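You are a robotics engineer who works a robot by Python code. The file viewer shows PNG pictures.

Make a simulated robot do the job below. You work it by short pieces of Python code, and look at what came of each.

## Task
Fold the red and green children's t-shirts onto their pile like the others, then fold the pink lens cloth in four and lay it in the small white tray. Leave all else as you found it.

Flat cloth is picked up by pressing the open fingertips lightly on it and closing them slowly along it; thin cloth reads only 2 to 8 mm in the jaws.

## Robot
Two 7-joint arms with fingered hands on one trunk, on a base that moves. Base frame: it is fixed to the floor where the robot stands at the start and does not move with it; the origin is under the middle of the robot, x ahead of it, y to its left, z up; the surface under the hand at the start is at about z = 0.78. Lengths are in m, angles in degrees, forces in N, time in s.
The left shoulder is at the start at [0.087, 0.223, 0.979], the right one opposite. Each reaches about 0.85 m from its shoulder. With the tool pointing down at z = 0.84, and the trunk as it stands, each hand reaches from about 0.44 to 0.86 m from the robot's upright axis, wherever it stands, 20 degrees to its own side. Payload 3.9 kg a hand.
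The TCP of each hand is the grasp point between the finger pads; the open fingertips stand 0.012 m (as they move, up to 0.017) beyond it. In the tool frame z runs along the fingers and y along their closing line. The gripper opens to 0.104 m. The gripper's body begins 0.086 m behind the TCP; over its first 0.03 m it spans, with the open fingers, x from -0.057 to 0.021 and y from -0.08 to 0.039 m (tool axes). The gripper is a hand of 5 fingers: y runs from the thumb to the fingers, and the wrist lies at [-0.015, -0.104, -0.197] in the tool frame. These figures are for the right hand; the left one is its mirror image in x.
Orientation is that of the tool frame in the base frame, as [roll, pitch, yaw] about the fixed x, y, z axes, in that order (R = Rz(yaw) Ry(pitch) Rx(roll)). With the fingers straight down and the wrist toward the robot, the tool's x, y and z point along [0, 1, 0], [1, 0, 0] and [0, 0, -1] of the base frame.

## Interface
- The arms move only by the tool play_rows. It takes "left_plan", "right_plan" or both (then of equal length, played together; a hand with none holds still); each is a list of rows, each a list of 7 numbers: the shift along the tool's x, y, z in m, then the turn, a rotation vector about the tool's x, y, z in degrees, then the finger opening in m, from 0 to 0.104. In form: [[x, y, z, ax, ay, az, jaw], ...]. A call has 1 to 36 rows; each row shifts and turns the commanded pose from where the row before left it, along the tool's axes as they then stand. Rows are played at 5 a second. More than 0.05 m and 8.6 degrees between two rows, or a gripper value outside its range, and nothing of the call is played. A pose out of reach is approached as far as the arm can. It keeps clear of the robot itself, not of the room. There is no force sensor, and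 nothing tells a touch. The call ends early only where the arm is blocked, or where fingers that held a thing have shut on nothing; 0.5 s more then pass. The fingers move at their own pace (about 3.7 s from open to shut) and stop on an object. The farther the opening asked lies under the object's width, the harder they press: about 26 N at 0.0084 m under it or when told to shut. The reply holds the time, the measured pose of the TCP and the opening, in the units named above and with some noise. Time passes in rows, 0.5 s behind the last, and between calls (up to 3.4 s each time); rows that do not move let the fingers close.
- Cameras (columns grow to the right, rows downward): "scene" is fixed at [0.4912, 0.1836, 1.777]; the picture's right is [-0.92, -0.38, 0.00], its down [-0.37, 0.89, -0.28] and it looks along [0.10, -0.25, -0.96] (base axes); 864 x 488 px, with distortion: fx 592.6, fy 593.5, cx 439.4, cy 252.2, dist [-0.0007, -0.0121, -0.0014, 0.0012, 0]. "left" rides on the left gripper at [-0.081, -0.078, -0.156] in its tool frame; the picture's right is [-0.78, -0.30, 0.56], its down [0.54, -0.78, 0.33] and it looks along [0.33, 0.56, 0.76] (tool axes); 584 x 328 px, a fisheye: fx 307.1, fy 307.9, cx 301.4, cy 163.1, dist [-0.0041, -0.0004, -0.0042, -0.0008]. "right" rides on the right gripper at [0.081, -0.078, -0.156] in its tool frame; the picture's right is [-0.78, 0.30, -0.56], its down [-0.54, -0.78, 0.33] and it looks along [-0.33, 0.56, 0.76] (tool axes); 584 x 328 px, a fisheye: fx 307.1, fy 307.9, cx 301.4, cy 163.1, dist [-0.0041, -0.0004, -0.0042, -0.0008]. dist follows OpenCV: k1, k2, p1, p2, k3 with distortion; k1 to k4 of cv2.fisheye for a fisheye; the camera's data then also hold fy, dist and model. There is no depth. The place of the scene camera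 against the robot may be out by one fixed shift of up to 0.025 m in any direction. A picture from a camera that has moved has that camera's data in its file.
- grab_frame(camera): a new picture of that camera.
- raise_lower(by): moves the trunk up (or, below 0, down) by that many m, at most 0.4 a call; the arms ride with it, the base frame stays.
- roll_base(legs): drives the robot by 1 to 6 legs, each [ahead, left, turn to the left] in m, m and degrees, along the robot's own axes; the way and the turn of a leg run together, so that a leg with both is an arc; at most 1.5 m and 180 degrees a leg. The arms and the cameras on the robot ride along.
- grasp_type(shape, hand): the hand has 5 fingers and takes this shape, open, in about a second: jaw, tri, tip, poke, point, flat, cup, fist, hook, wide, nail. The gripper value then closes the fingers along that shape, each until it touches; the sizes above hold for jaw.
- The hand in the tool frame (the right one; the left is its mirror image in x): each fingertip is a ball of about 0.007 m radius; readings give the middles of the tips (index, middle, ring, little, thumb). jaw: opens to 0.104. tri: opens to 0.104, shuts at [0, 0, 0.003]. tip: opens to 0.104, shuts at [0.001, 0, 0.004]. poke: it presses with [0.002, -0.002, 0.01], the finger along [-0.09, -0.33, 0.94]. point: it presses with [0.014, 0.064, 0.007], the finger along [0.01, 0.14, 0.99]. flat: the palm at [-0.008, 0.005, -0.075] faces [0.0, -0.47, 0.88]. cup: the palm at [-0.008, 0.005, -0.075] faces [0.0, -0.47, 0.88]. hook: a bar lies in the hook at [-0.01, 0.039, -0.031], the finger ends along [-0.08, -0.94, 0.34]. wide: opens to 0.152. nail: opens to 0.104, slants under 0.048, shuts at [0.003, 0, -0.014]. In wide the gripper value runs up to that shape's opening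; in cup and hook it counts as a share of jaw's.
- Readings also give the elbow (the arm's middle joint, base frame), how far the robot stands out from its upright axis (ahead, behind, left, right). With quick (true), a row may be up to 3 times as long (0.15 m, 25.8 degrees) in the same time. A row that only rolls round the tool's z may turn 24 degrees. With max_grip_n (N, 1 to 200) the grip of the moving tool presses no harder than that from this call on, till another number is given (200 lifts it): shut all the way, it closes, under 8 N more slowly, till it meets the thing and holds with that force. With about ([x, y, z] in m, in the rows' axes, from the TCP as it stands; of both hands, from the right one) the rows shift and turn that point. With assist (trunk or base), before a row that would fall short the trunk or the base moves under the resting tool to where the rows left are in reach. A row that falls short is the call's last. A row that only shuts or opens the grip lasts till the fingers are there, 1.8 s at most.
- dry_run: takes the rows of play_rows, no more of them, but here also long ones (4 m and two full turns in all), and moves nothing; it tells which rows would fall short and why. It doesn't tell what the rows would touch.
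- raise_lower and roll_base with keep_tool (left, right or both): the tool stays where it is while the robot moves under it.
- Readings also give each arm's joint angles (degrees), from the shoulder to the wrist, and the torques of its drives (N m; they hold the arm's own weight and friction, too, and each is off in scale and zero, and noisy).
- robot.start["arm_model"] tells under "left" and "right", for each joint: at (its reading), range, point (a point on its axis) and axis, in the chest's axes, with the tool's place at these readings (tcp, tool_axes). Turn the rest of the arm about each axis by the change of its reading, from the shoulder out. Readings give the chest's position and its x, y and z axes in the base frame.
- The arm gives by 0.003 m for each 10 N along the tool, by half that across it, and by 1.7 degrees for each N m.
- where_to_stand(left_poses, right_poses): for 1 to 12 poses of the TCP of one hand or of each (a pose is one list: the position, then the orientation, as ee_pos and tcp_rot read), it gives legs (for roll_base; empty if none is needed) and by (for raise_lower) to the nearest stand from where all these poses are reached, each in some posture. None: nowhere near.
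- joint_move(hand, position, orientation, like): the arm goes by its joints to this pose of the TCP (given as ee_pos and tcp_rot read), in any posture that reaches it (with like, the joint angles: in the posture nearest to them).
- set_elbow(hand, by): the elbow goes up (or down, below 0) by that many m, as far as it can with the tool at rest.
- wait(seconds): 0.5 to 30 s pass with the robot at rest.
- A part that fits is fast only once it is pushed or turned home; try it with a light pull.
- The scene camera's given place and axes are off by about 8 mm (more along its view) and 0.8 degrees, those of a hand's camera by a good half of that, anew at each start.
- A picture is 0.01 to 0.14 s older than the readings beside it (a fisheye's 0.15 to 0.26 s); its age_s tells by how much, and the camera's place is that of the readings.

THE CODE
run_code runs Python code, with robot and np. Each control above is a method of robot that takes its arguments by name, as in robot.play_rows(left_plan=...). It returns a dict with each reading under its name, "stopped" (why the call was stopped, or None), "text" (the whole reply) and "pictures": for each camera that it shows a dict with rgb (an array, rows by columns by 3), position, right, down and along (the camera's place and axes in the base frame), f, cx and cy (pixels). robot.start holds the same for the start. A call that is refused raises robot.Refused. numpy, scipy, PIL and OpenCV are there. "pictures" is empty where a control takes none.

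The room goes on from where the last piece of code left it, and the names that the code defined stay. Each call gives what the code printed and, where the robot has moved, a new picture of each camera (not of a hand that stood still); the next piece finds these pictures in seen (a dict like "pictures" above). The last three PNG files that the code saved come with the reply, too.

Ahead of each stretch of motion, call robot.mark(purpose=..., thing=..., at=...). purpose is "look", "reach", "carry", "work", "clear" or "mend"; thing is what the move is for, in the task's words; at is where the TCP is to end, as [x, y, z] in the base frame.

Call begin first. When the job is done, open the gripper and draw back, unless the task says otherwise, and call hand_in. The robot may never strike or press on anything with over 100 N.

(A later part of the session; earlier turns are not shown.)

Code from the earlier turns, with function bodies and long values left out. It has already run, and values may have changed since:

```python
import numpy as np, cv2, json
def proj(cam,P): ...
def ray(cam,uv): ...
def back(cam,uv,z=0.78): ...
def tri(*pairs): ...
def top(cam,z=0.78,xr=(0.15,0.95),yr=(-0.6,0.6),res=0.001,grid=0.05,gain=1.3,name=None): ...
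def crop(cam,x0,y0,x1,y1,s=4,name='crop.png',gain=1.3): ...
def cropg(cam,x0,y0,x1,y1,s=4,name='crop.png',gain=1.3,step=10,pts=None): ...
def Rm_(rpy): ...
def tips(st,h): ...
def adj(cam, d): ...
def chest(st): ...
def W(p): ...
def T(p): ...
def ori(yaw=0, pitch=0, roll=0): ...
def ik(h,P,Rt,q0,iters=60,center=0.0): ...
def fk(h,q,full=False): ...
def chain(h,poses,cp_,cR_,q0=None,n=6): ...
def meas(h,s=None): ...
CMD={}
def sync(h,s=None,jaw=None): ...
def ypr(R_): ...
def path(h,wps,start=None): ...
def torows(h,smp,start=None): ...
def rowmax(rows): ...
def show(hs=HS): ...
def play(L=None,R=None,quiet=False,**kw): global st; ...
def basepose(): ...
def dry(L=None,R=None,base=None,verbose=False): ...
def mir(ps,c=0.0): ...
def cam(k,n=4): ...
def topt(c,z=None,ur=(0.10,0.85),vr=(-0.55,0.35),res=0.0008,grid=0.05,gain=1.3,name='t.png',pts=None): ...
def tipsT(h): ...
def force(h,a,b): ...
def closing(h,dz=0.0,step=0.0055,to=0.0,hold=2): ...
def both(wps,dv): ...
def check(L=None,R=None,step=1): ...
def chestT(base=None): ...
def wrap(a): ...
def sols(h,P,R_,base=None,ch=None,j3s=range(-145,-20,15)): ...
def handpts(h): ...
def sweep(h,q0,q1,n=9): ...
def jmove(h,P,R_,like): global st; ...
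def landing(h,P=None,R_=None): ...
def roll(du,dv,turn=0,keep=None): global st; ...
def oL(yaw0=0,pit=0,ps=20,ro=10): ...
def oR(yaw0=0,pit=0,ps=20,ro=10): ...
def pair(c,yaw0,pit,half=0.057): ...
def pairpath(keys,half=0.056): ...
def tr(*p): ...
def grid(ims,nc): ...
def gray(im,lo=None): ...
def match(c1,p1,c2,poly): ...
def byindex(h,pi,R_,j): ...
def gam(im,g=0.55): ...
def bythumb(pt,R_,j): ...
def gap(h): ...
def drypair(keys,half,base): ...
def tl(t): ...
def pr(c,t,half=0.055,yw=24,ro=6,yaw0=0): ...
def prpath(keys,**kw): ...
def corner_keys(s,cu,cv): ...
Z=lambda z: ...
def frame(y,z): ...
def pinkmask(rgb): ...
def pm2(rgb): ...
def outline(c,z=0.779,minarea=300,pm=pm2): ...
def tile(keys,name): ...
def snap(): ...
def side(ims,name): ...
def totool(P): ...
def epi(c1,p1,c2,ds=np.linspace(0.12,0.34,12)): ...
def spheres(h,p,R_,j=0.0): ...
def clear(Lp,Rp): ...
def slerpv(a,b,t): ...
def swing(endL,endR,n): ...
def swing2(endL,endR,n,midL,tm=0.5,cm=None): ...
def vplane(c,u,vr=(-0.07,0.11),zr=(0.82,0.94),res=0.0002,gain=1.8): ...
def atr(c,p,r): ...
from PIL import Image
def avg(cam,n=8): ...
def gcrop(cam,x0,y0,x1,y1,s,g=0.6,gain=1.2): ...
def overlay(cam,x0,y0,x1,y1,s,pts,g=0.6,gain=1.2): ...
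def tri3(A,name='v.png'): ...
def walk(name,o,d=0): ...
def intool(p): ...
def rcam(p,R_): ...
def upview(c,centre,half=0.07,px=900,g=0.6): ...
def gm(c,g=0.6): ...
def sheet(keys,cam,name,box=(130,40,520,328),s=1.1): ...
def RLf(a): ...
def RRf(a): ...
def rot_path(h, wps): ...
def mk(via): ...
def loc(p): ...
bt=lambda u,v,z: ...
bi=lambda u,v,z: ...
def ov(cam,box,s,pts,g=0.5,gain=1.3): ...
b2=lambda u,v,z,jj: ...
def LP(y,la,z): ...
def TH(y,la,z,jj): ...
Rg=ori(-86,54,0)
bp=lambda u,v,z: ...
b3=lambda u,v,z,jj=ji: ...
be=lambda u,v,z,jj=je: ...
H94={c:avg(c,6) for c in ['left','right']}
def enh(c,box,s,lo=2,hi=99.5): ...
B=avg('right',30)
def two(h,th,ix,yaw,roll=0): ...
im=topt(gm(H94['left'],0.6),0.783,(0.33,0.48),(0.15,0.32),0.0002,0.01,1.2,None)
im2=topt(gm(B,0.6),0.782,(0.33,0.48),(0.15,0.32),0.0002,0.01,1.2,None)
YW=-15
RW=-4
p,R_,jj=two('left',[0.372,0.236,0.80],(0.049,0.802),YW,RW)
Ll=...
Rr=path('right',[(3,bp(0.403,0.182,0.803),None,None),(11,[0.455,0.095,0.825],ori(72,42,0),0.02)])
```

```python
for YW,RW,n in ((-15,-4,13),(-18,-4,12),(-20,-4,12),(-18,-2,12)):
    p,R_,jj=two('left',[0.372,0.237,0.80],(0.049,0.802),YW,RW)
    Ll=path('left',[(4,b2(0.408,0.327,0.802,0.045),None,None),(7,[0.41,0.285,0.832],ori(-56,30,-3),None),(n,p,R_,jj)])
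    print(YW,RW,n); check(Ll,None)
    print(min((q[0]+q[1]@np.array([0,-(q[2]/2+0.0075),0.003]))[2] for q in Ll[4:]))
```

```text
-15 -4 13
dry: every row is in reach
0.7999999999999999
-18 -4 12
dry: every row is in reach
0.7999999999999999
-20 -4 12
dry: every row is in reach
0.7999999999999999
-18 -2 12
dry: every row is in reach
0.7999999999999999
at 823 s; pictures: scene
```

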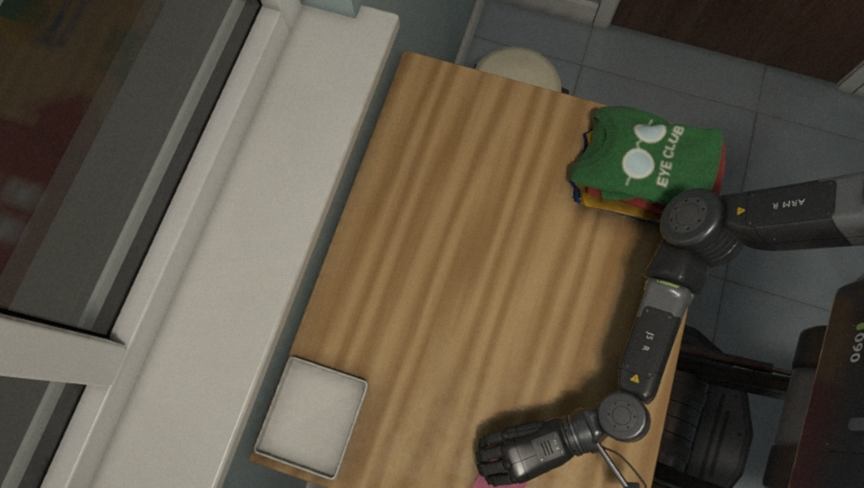

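```python
YW,RW=-16,-4
p,R_,jj=two('left',[0.372,0.237,0.80],(0.049,0.802),YW,RW)
Ll=path('left',[(4,b2(0.408,0.327,0.802,0.045),None,None),(7,[0.41,0.285,0.832],ori(-56,30,-3),None),(13,p,R_,jj)])
print(min(c[0] for c in clear(Ll,Rr)))
if check(Ll,Rr):
    robot.mark(purpose='mend',thing='pink lens cloth',at=W(p).tolist())
    ok=play(Ll,Rr)
    H96={c:avg(c,8) for c in ['left','right']}
    side([gcrop(H96['left'],200,120,440,328,4),gcrop(H96['right'],150,90,350,298,4)],'a.png')
    side([topt(gm(H96[c]),0.783,(0.33,0.48),(0.15,0.32),0.0002,0.01,1.2,None) for c in ('left','right')],'b.png')
    print(tipsT('left').round(4))
```

```text
71
dry: every row is in reach
left pos [0.3957 0.2305 0.8026] ypr [-16.1   3.6  -4.2] err mm [ 0.  -0.  -1.9] open 0.035 q [-16  51  -6 124  34 -52  23] elbow [0.03 0.45 1.  ]
right pos [0.4552 0.0957 0.8255] ypr [71.5 42.  -0.2] err mm [0.2 0.7 0.5] open 0.0187 q [ 48  18 -83  80 -30  12  77] elbow [ 0.24 -0.35  0.98]
t 828.8 stopped None chest [-0.0022, -0.0259, 1.2012]
[[0.4178 0.2184 0.8013]
 [0.4222 0.2344 0.799 ]
 [0.4275 0.2496 0.8022]
 [0.4328 0.2656 0.8131]
 [0.3723 0.2367 0.7979]]
at 829 s; pictures: scene, right, left, a.png, b.png
```

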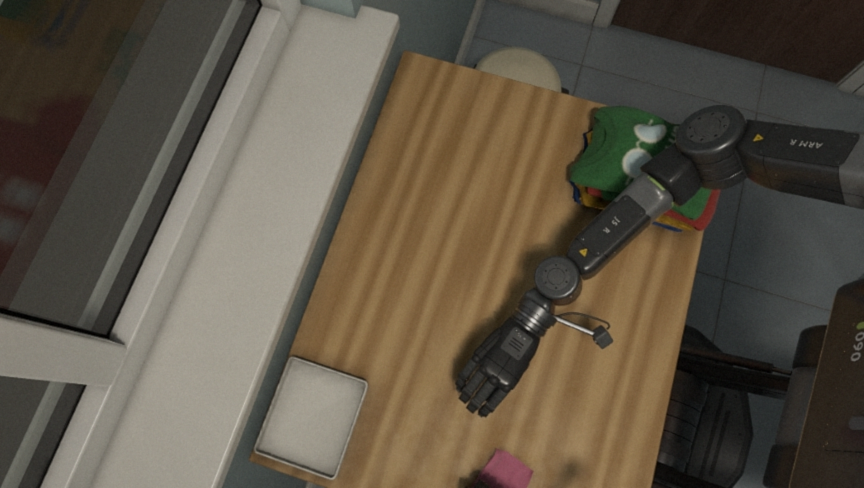

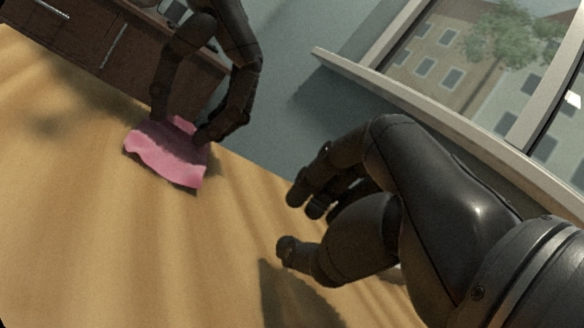

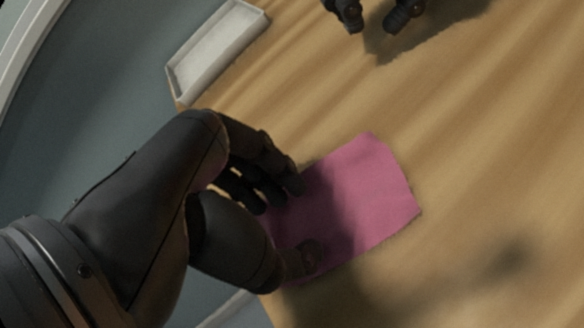

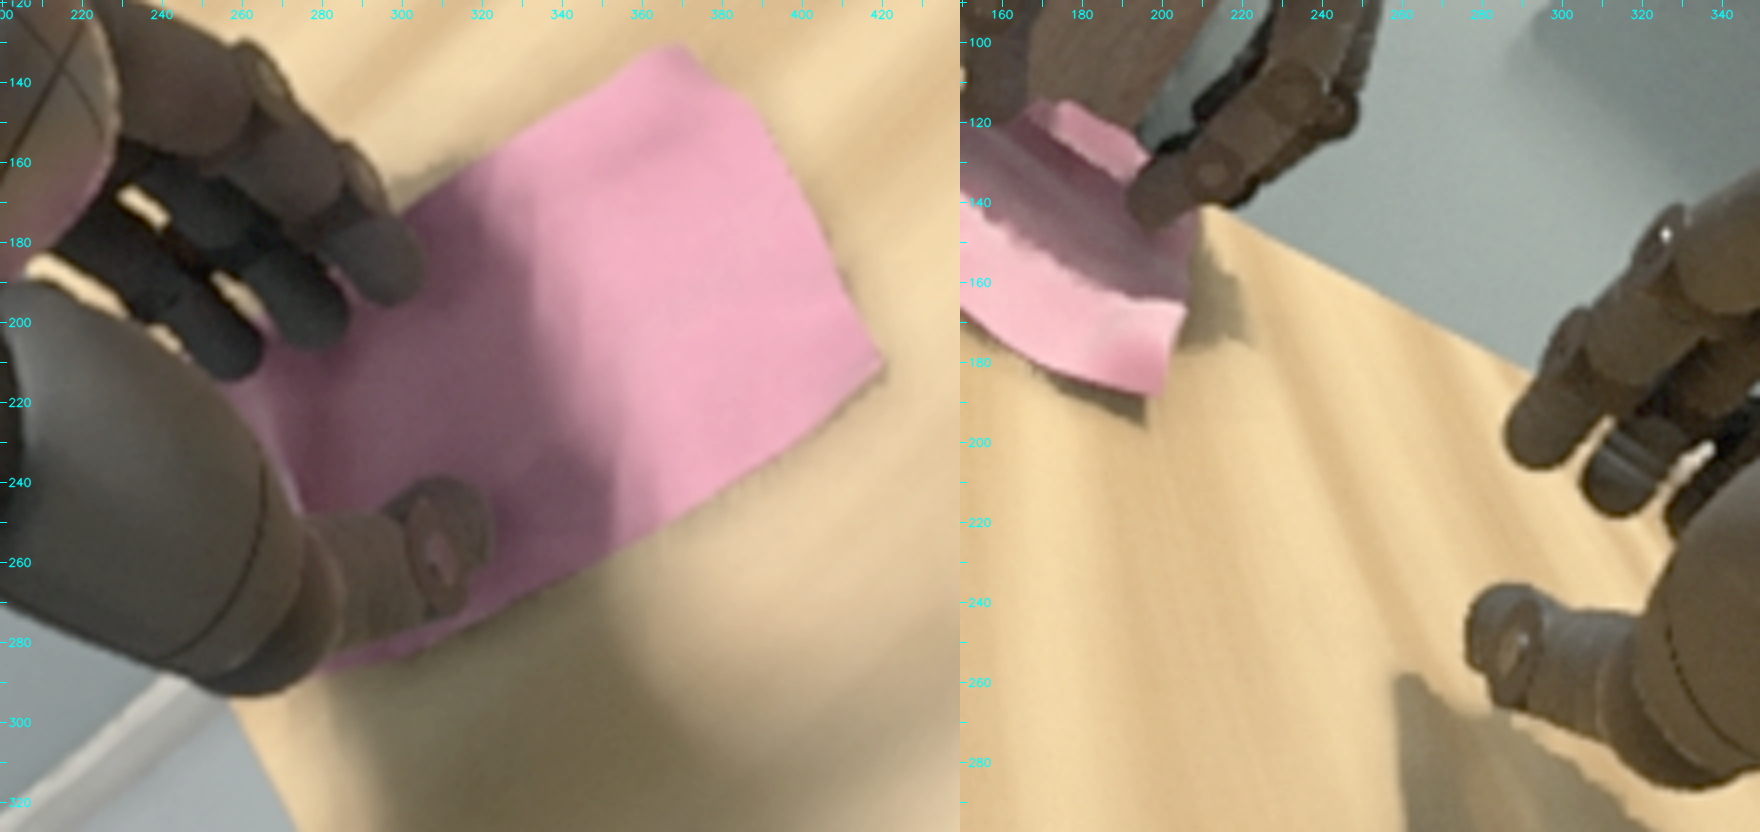

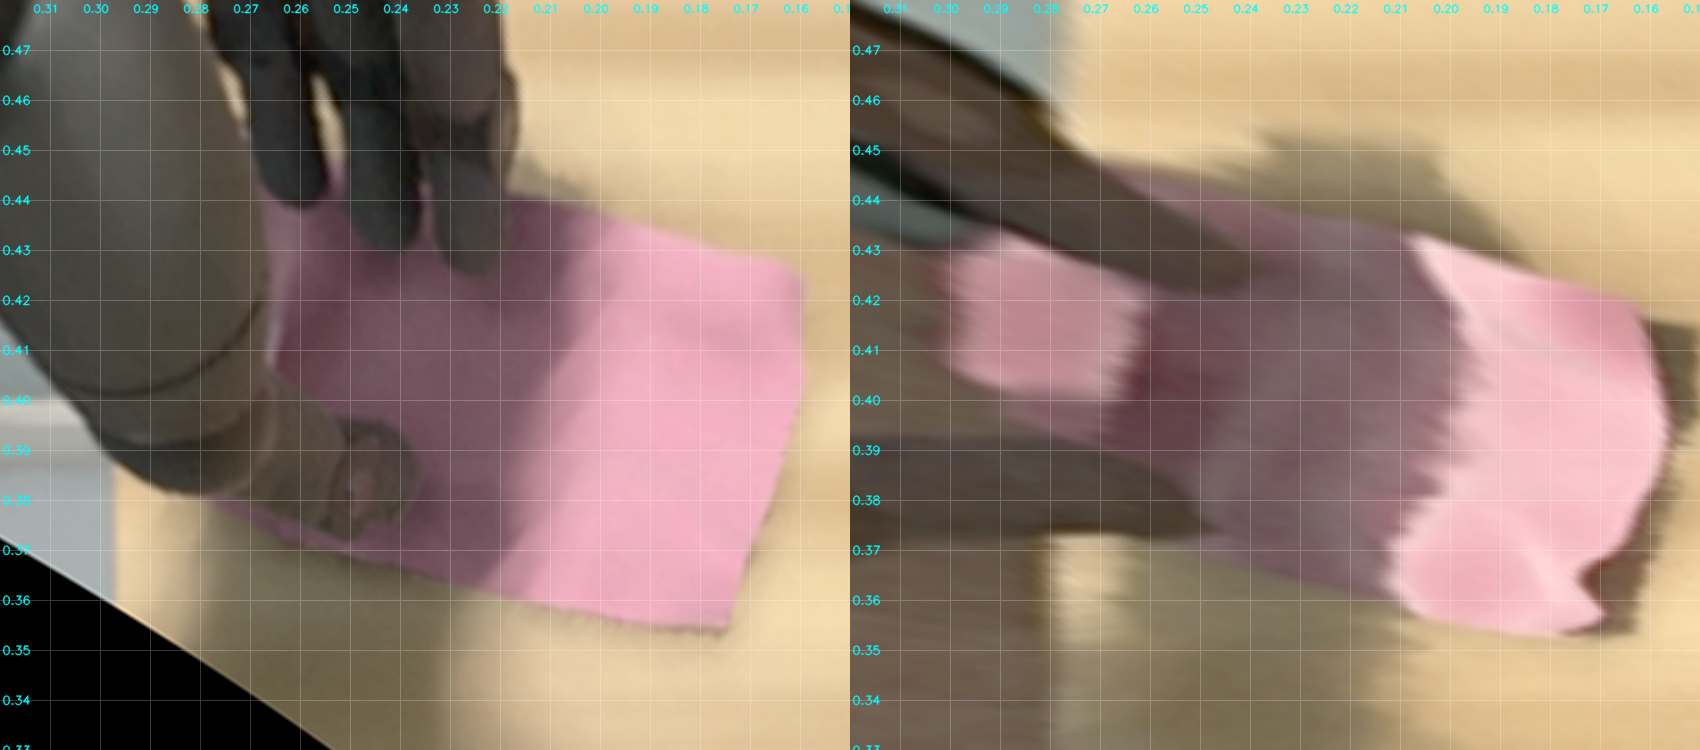

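```python
B=avg('right',20); H96['right']=B
side([gcrop(B,112,105,222,205,9,0.6,1.3), enh(H96['left'],(255,120,430,295),5,1,99)],'a.png')
Image.fromarray(upview(B,[0.39,0.175,0.785],0.06,1000)).save('b.png')
```

```text
view dir [ 0.26  0.86 -0.44] right [ 0.96 -0.29  0.  ]
at 829 s; pictures: a.png, b.png
```

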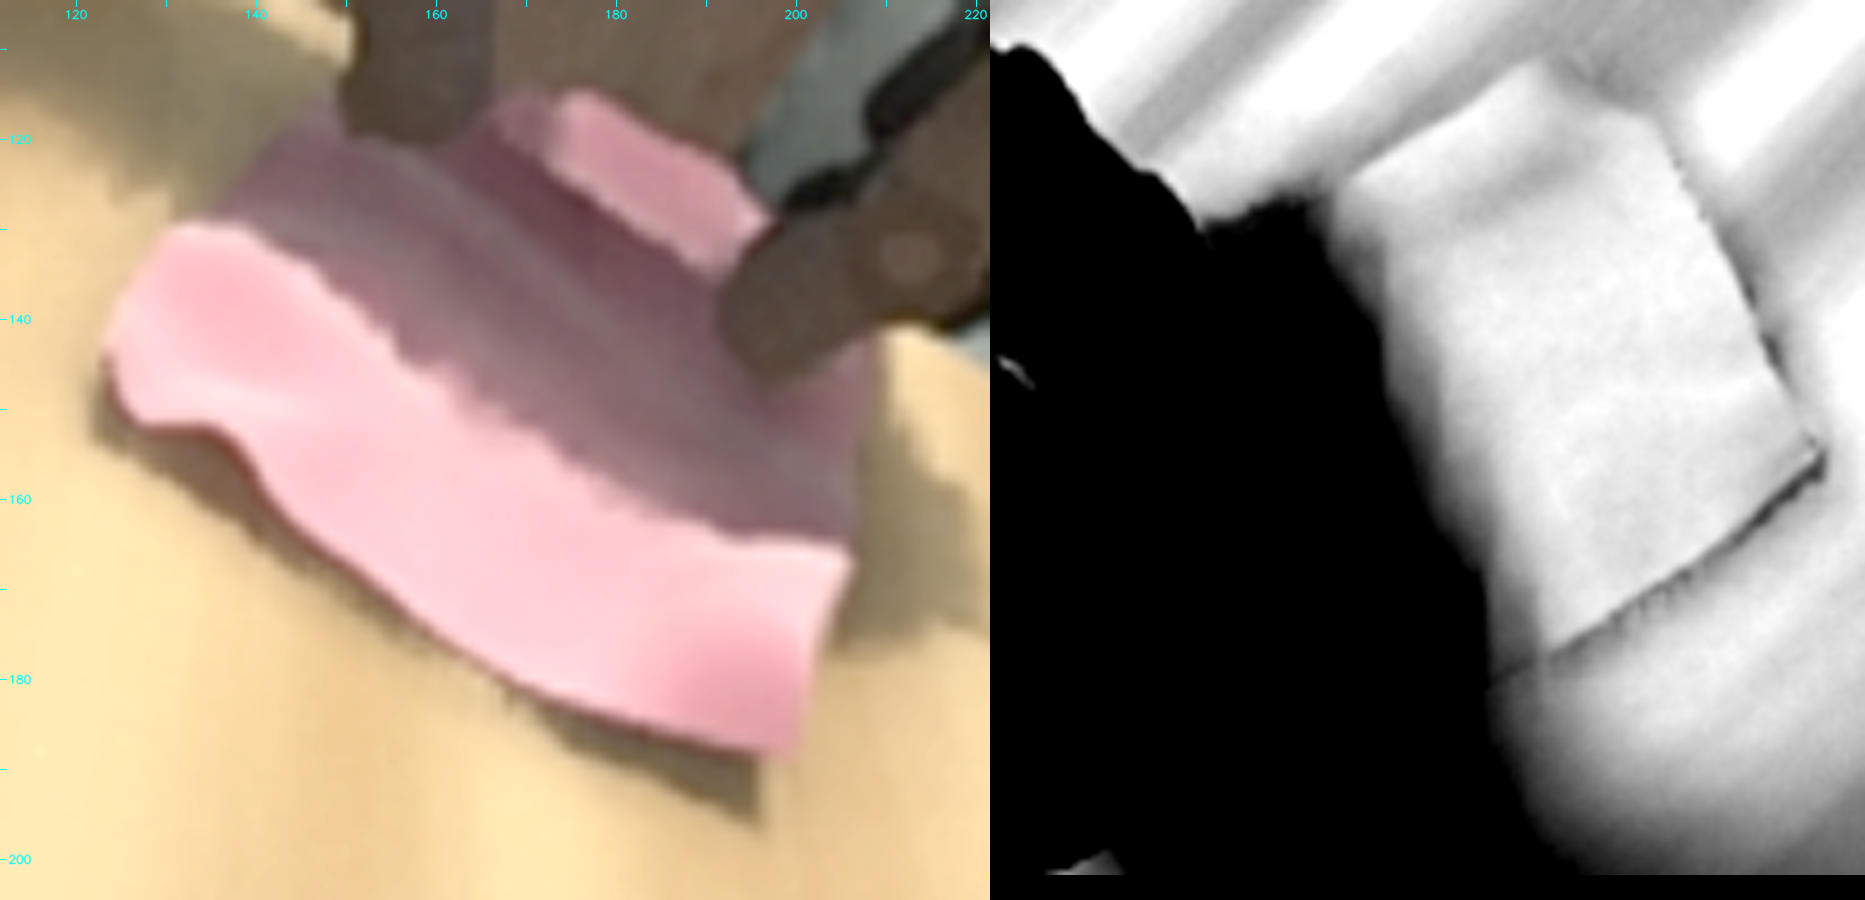

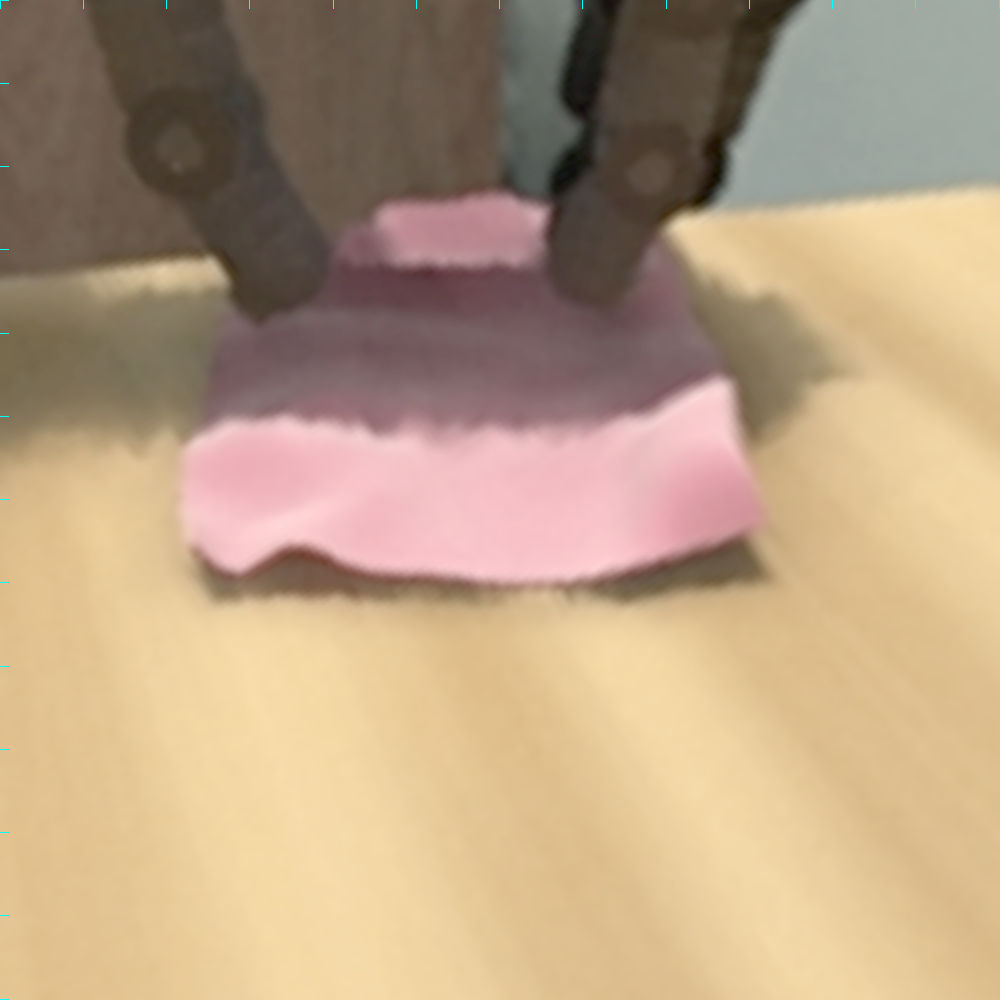

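```python
Rd=ori(-22,18,0); jd=0.02
bd=lambda u,v,z: bythumb([u,v,z],Rd,jd)
Ll=path('left',[(5,bd(0.385,0.272,0.803),Rd,jd),(2,bd(0.387,0.279,0.795),None,None),(3,bd(0.387,0.279,0.7845),None,None)])
Rq=ori(62,30,0); jq=0.02
bq=lambda u,v,z: bythumb([u,v,z],Rq,jq)
Rr=path('right',[(9,bq(0.372,0.19,0.812),Rq,jq),(4,bq(0.369,0.202,0.798),None,None)])
Rr2=path('right',[(3,bq(0.369,0.202,0.7875),None,None),(9,bq(0.364,0.178,0.7875),None,None)],start=Rr[-1])
print(clear(Ll,Rr+Rr2)); check(Ll,Rr+Rr2)
```

```text
[(87, 146), (83, 141), (78, 134), (71, 125), (63, 115), (54, 104), (47, 94), (37, 85), (29, 80), (26, 77), (23, 72), (22, 69), (22, 67), (22, 66), (23, 65), (24, 65), (25, 66), (27, 69), (30, 72), (34, 75), (37, 79), (41, 82), (43, 85), (46, 88), (47, 89)]
dry: every row is in reach
at 829 s; pictures: scene
```

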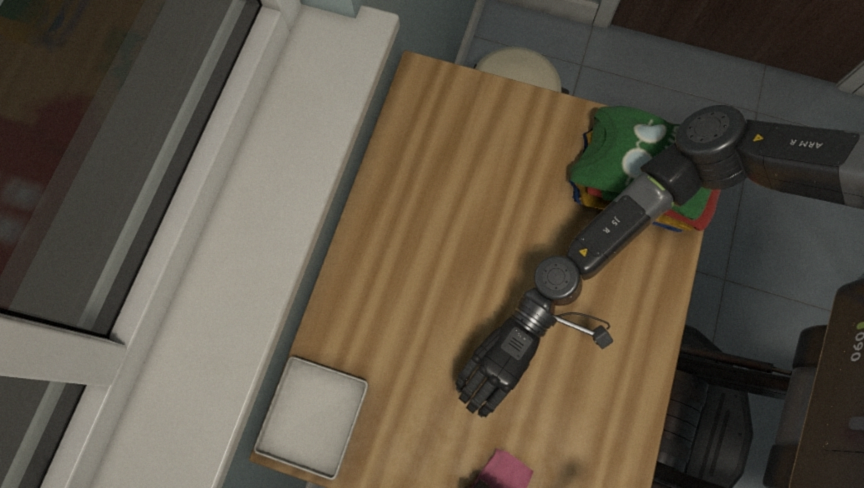

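```python
robot.mark(purpose='mend',thing='pink lens cloth',at=W(Ll[-1][0]).tolist())
ok=play(Ll,Rr)
H97={c:avg(c,8) for c in ['left','right']}
side([gcrop(H97['left'],240,130,460,328,4),gcrop(H97['right'],170,110,350,308,4)],'a.png')
side([topt(gm(H97[c]),0.783,(0.33,0.48),(0.15,0.32),0.0002,0.01,1.2,None) for c in ('left','right')],'b.png')
print(tipsT('left').round(4),tipsT('right').round(4))
```

```text
left pos [0.4028 0.2721 0.7973] ypr [-22.   18.4  -0.1] err mm [ 1.2 -1.   4.5] open 0.0214 q [-31  55   2 118  35 -23  13] elbow [-0.01  0.47  1.03]
right pos [0.3764 0.2149 0.8093] ypr [61.9 30.1 -0.3] err mm [ 1.   0.9 -0. ] open 0.0188 q [  59   -2 -107   85  -14  -28   81] elbow [ 0.29 -0.25  1.02]
t 832.6 stopped None chest [-0.0035, -0.0256, 1.2019]
[[0.4175 0.2597 0.7995]
 [0.4228 0.2756 0.7982]
 [0.4278 0.2908 0.8019]
 [0.4318 0.3059 0.8148]
 [0.3879 0.2774 0.7894]] [[0.3796 0.2328 0.814 ]
 [0.394  0.2242 0.8141]
 [0.4082 0.215  0.818 ]
 [0.4185 0.2047 0.8292]
 [0.3707 0.2022 0.7973]]
at 833 s; pictures: scene, right, left, a.png, b.png
```

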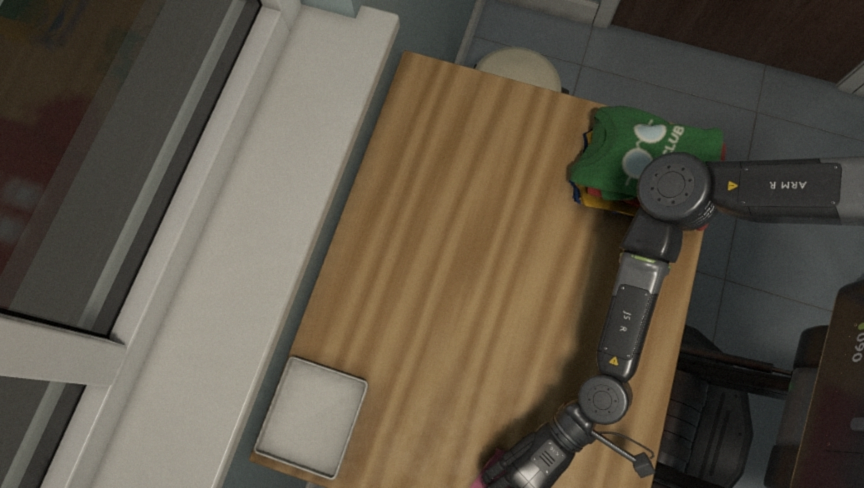

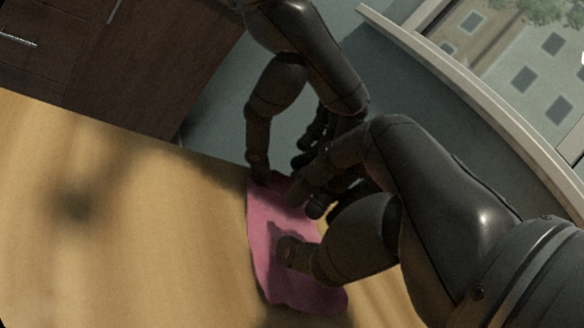

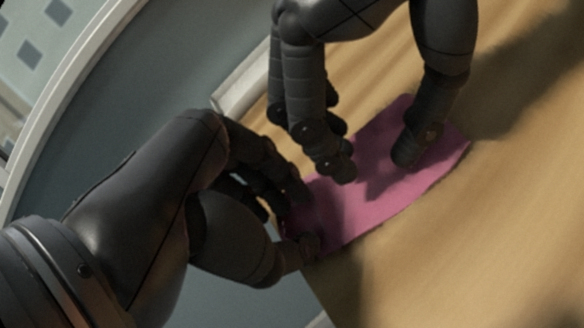

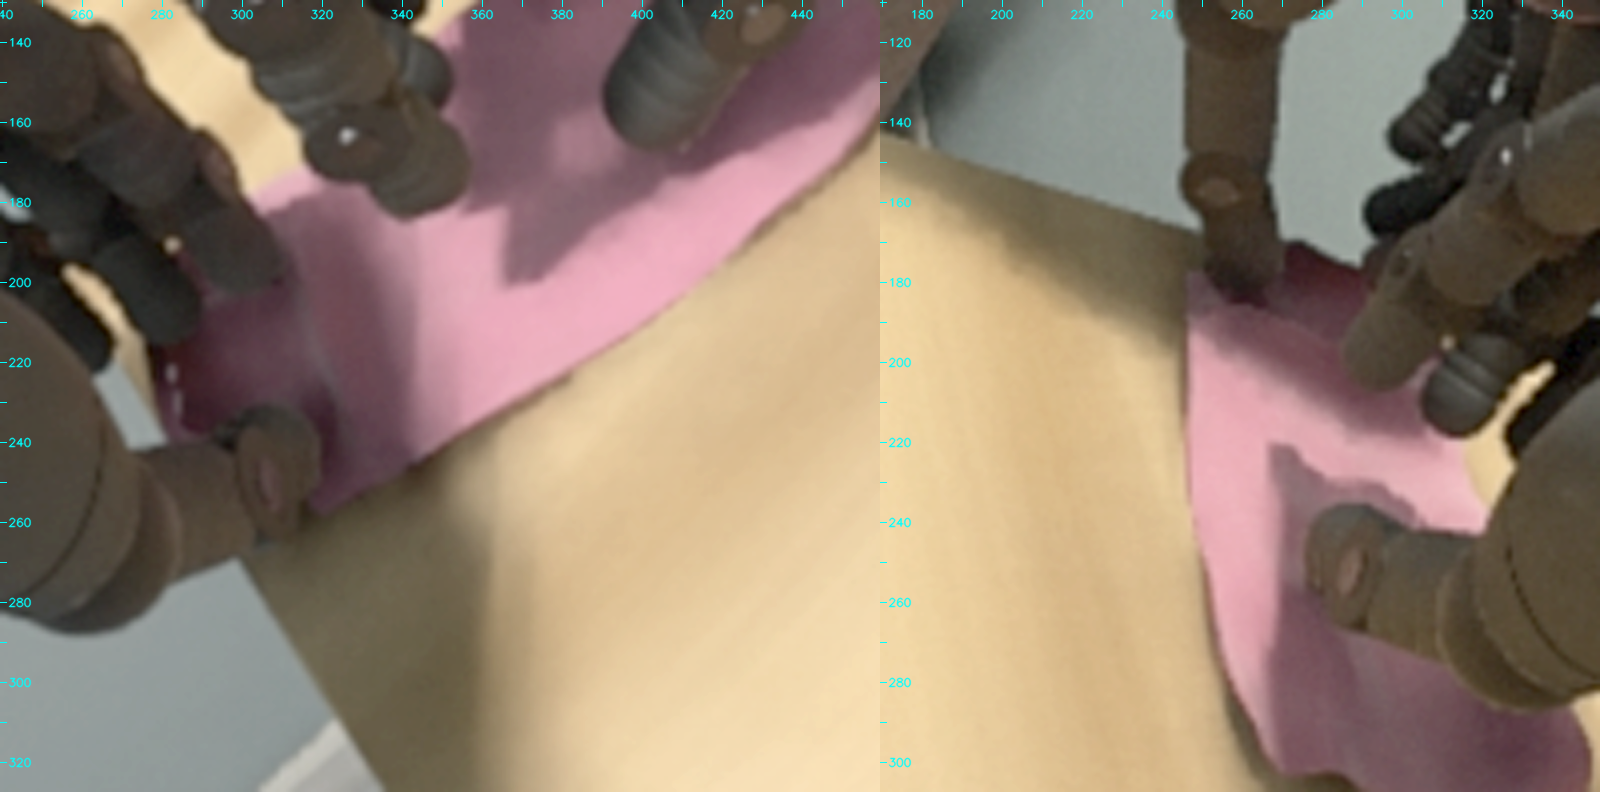

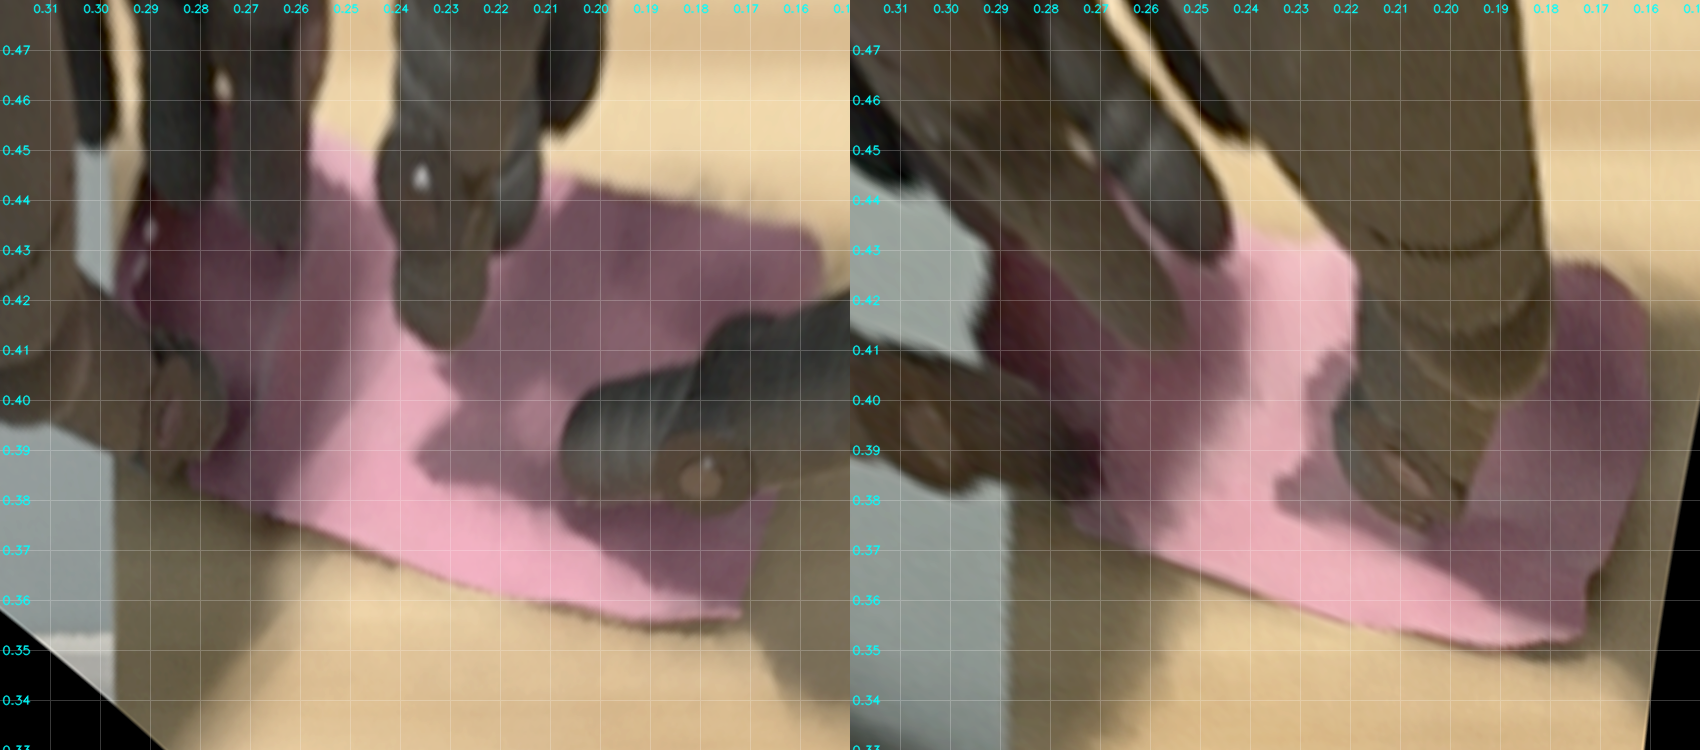

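```python
Ll=path('left',[(3,bd(0.387,0.279,0.7865),None,None)])
Rr2=path('right',[(3,bq(0.368,0.202,0.7878),None,None),(10,bq(0.364,0.178,0.7878),None,None)])
ok=play(Ll,Rr2)
H98={c:avg(c,8) for c in ['left','right']}
side([gcrop(H98['left'],240,100,500,298,4),gcrop(H98['right'],170,110,350,308,4)],'a.png')
side([topt(gm(H98[c]),0.783,(0.33,0.48),(0.14,0.31),0.0002,0.01,1.2,None) for c in ('left','right')],'b.png')
print(tipsT('left').round(4),tipsT('right').round(4))
```

```text
left pos [0.4032 0.2719 0.7982] ypr [-22.   18.5  -0.1] err mm [ 1.7 -1.2  3.4] open 0.0221 q [-31  55   2 118  35 -23  13] elbow [-0.01  0.47  1.03]
right pos [0.3711 0.1926 0.801 ] ypr [62.1 30.2 -0.2] err mm [0.7 2.5 1.9] open 0.0205 q [  57    3 -106   88  -16  -28   80] elbow [ 0.28 -0.27  1.01]
t 835.6 stopped None chest [-0.0035, -0.0255, 1.2019]
[[0.418  0.2595 0.8004]
 [0.4233 0.2753 0.7991]
 [0.4283 0.2906 0.8029]
 [0.4323 0.3057 0.8158]
 [0.3879 0.2783 0.7897]] [[0.3743 0.2104 0.8057]
 [0.3887 0.2019 0.8058]
 [0.4029 0.1928 0.8096]
 [0.4133 0.1825 0.8209]
 [0.365  0.1807 0.7902]]
at 836 s; pictures: scene, right, a.png, b.png
```

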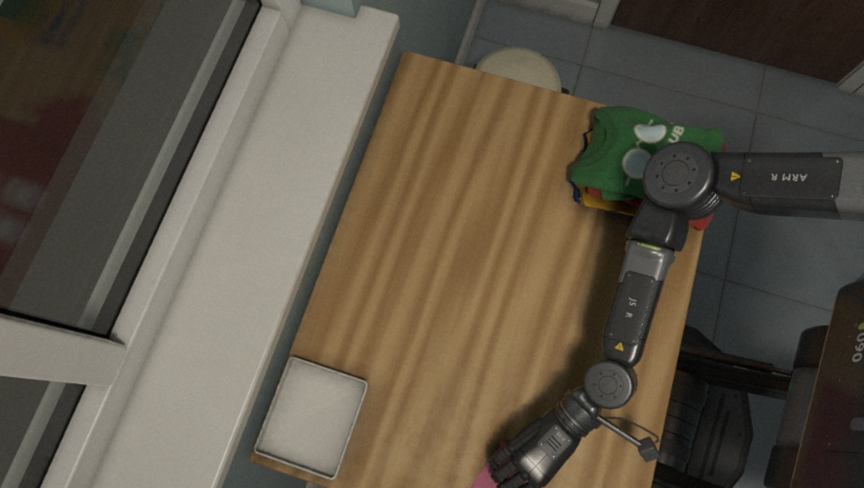

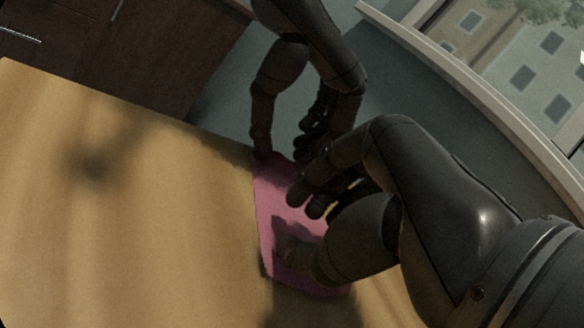

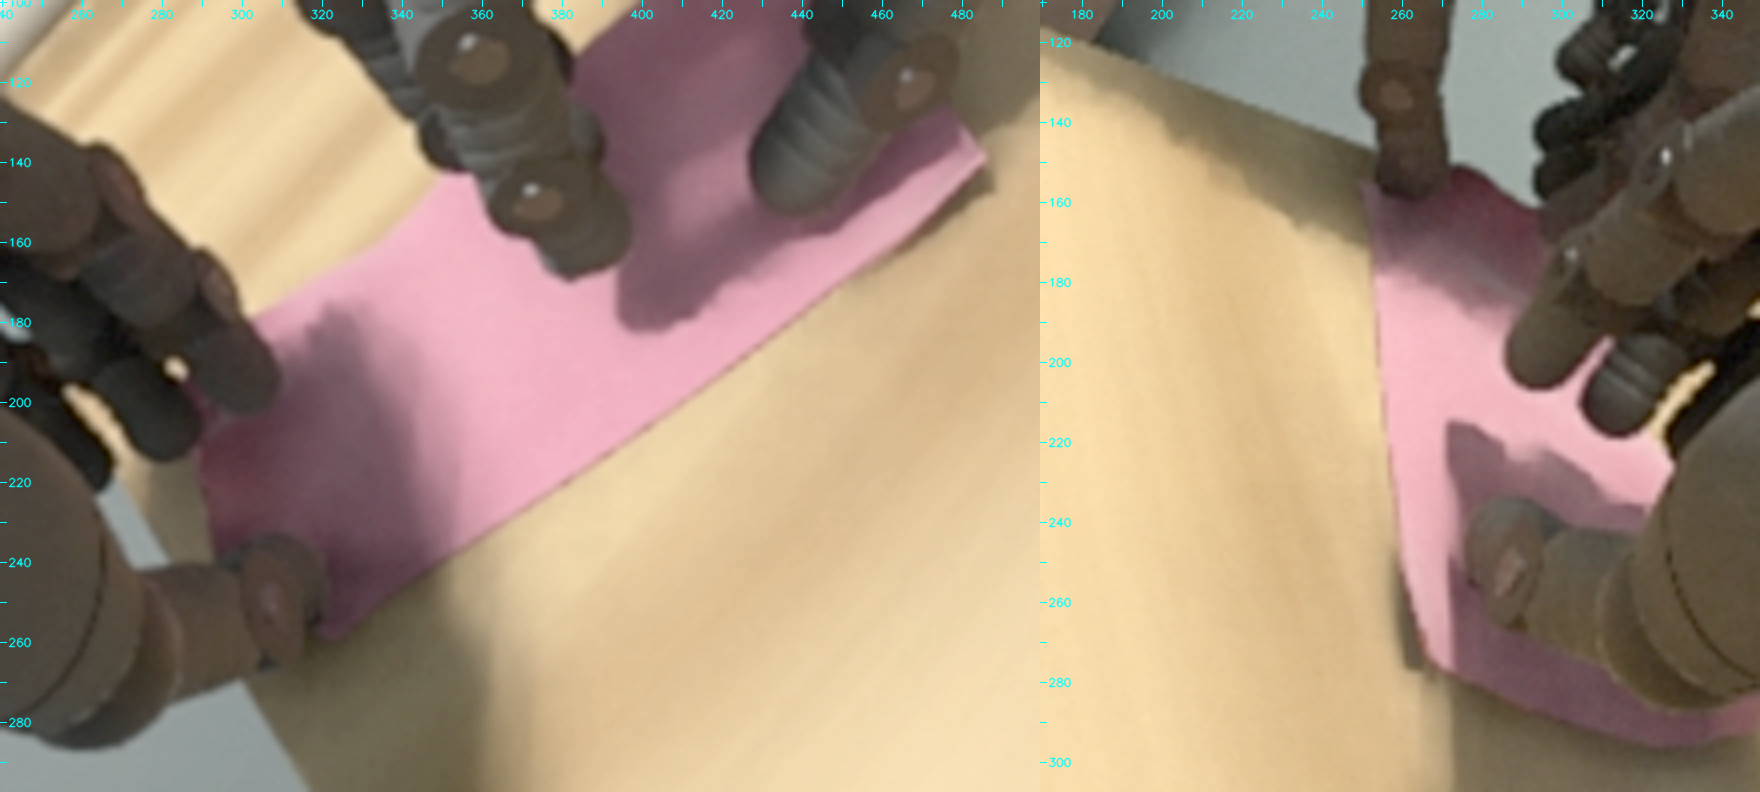

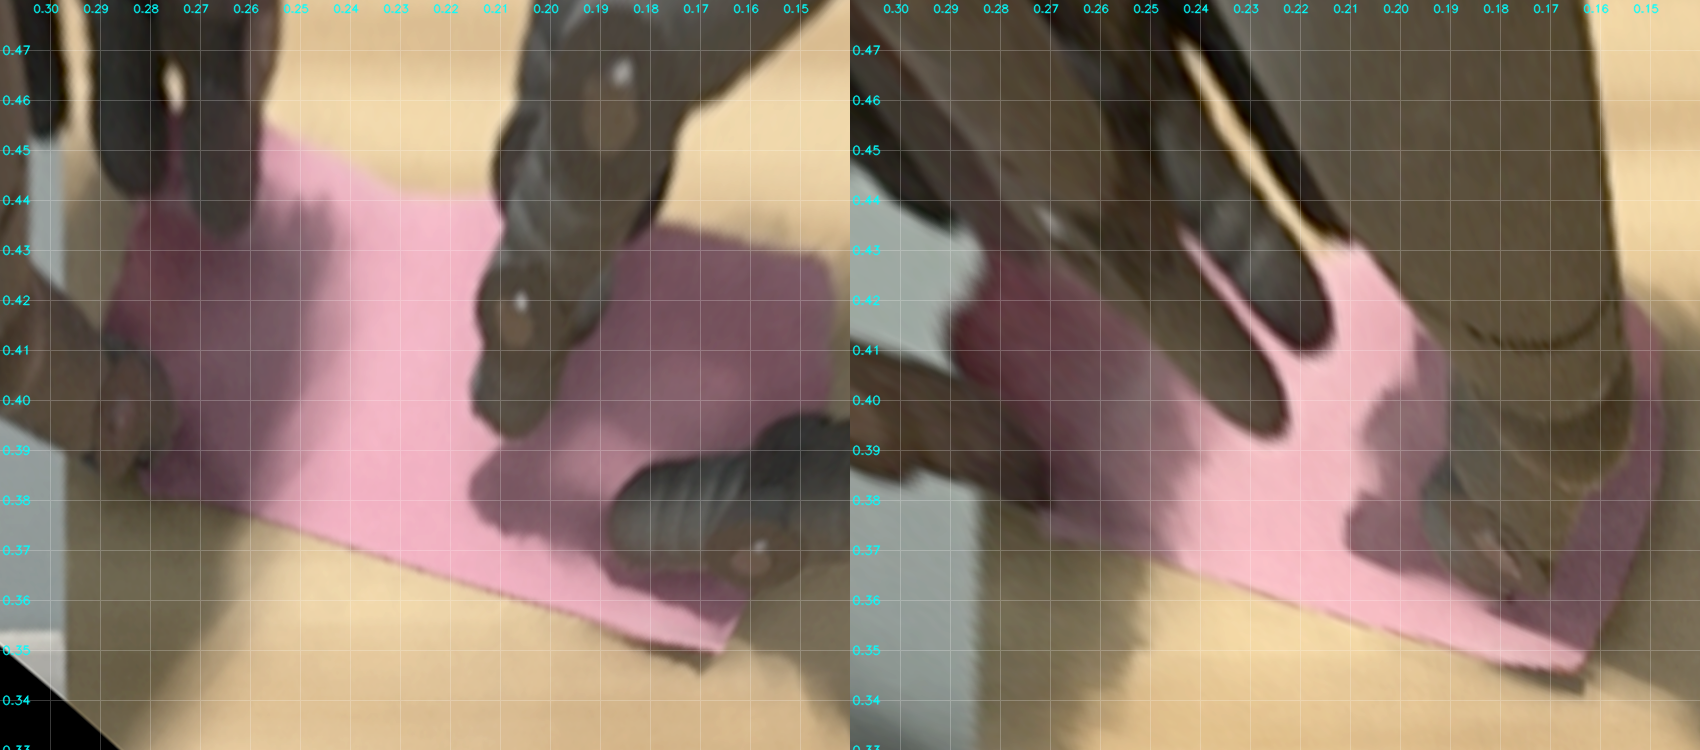

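```python
def foldpath(u0,yaw,vf=0.247,pend=-35,start=None):
    hd=np.array([np.cos(np.radians(yaw)),np.sin(np.radians(yaw)),0]); F=np.array([u0,0.302,0.783])+hd*(0.302-vf)
    wp=[]
    for n,th,r,pit in ((4,40,0.054,48),(4,65,0.052,26),(4,90,0.050,2),(4,115,0.050,-20),(4,140,0.052,pend),(4,162,0.056,pend)):
        wp.append((n,F-hd*r*np.cos(np.radians(th))+[0,0,r*np.sin(np.radians(th))],ori(yaw,pit,0),0.0))
    return path('left',wp,start=start)
for u0 in (0.39,0.414):
    L0=path('left',[(3,bd(0.387,0.281,0.805),None,None),(6,[0.41,0.30,0.835],ori(-56,34,-3),0.04),(6,b2(u0,0.33,0.79,0.045),Rg,0.045),(3,b2(u0,0.3065,0.7675,0.04),None,0.04),(3,b2(u0,0.3025,0.789,0.008),None,0.008)])
    L1=foldpath(u0,-86,start=L0[-1])
    print(u0,len(L0+L1)); check(L0+L1,None)
Rr=path('right',[(3,bq(0.366,0.178,0.80),None,None),(8,*two('right',[0.394,0.177,0.795],(0.052,0.795),76)),(2,*two('right',[0.394,0.177,0.788],(0.052,0.788),76)),(12,*two('right',[0.416,0.203,0.788],(0.052,0.788),94))])
check(None,Rr)
```

```text
0.39 45
dry: every row is in reach
0.414 45
dry: every row is in reach
dry: every row is in reach
at 836 s; pictures: scene
```

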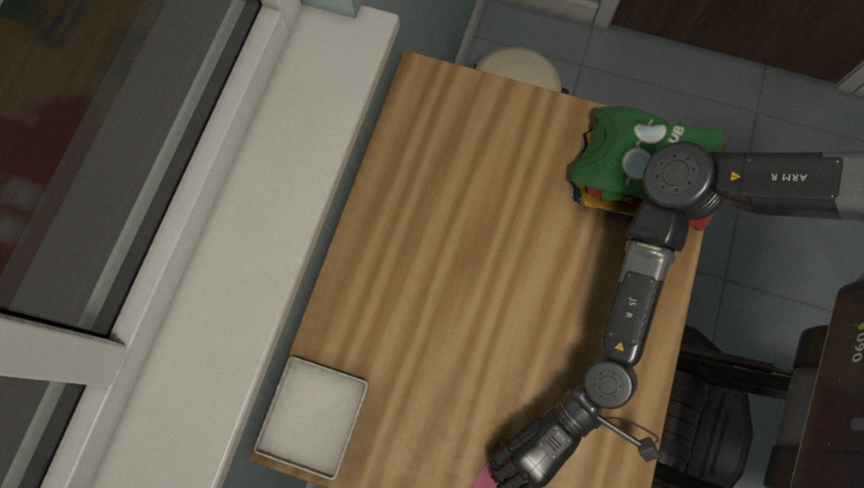

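```python
Ll=path('left',[(3,bd(0.387,0.281,0.805),None,None),(7,[0.41,0.305,0.835],ori(-56,34,-3),0.035),(8,b2(0.41,0.345,0.785,0.045),Rg,0.045)])
Rr=path('right',[(4,bq(0.367,0.178,0.803),None,None),(11,*two('right',[0.393,0.176,0.799],(0.052,0.799),76)),(3,*two('right',[0.393,0.176,0.7882],(0.052,0.7882),76))])
print(min(c[0] for c in clear(Ll,Rr)))
if check(Ll,Rr):
    robot.mark(purpose='reach',thing='pink lens cloth',at=W(Rr[-1][0]).tolist())
    ok=play(Ll,Rr)
    H99={c:avg(c,8) for c in ['left','right']}
    side([gcrop(H99['left'],240,100,440,298,4),gcrop(H99['right'],170,110,370,308,4)],'a.png')
    side([topt(gm(H99[c]),0.783,(0.33,0.48),(0.14,0.31),0.0002,0.01,1.2,None) for c in ('left','right')],'b.png')
    print(tipsT('right').round(4))
```

```text
35
dry: every row is in reach
left pos [0.4116 0.3293 0.8099] ypr [-85.9  54.2  -0.1] err mm [ 0.5 -0.5 -2.6] open 0.0442 q [ 30  50 -43  30 -25 109  55] elbow [0.19 0.42 1.01]
right pos [0.4031 0.2028 0.7928] ypr [75.6  1.2 -0.4] err mm [3.8 1.4 1.1] open 0.0367 q [  88  -22 -131   66   95  -14   12] elbow [ 0.32 -0.14  1.17]
t 840.2 stopped None chest [-0.0017, -0.0239, 1.2022]
[[0.4038 0.2291 0.7896]
 [0.419  0.2248 0.7892]
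 [0.4362 0.2215 0.7925]
 [0.4514 0.219  0.8052]
 [0.3971 0.1772 0.7886]]
at 840 s; pictures: scene, right, left, a.png, b.png
```

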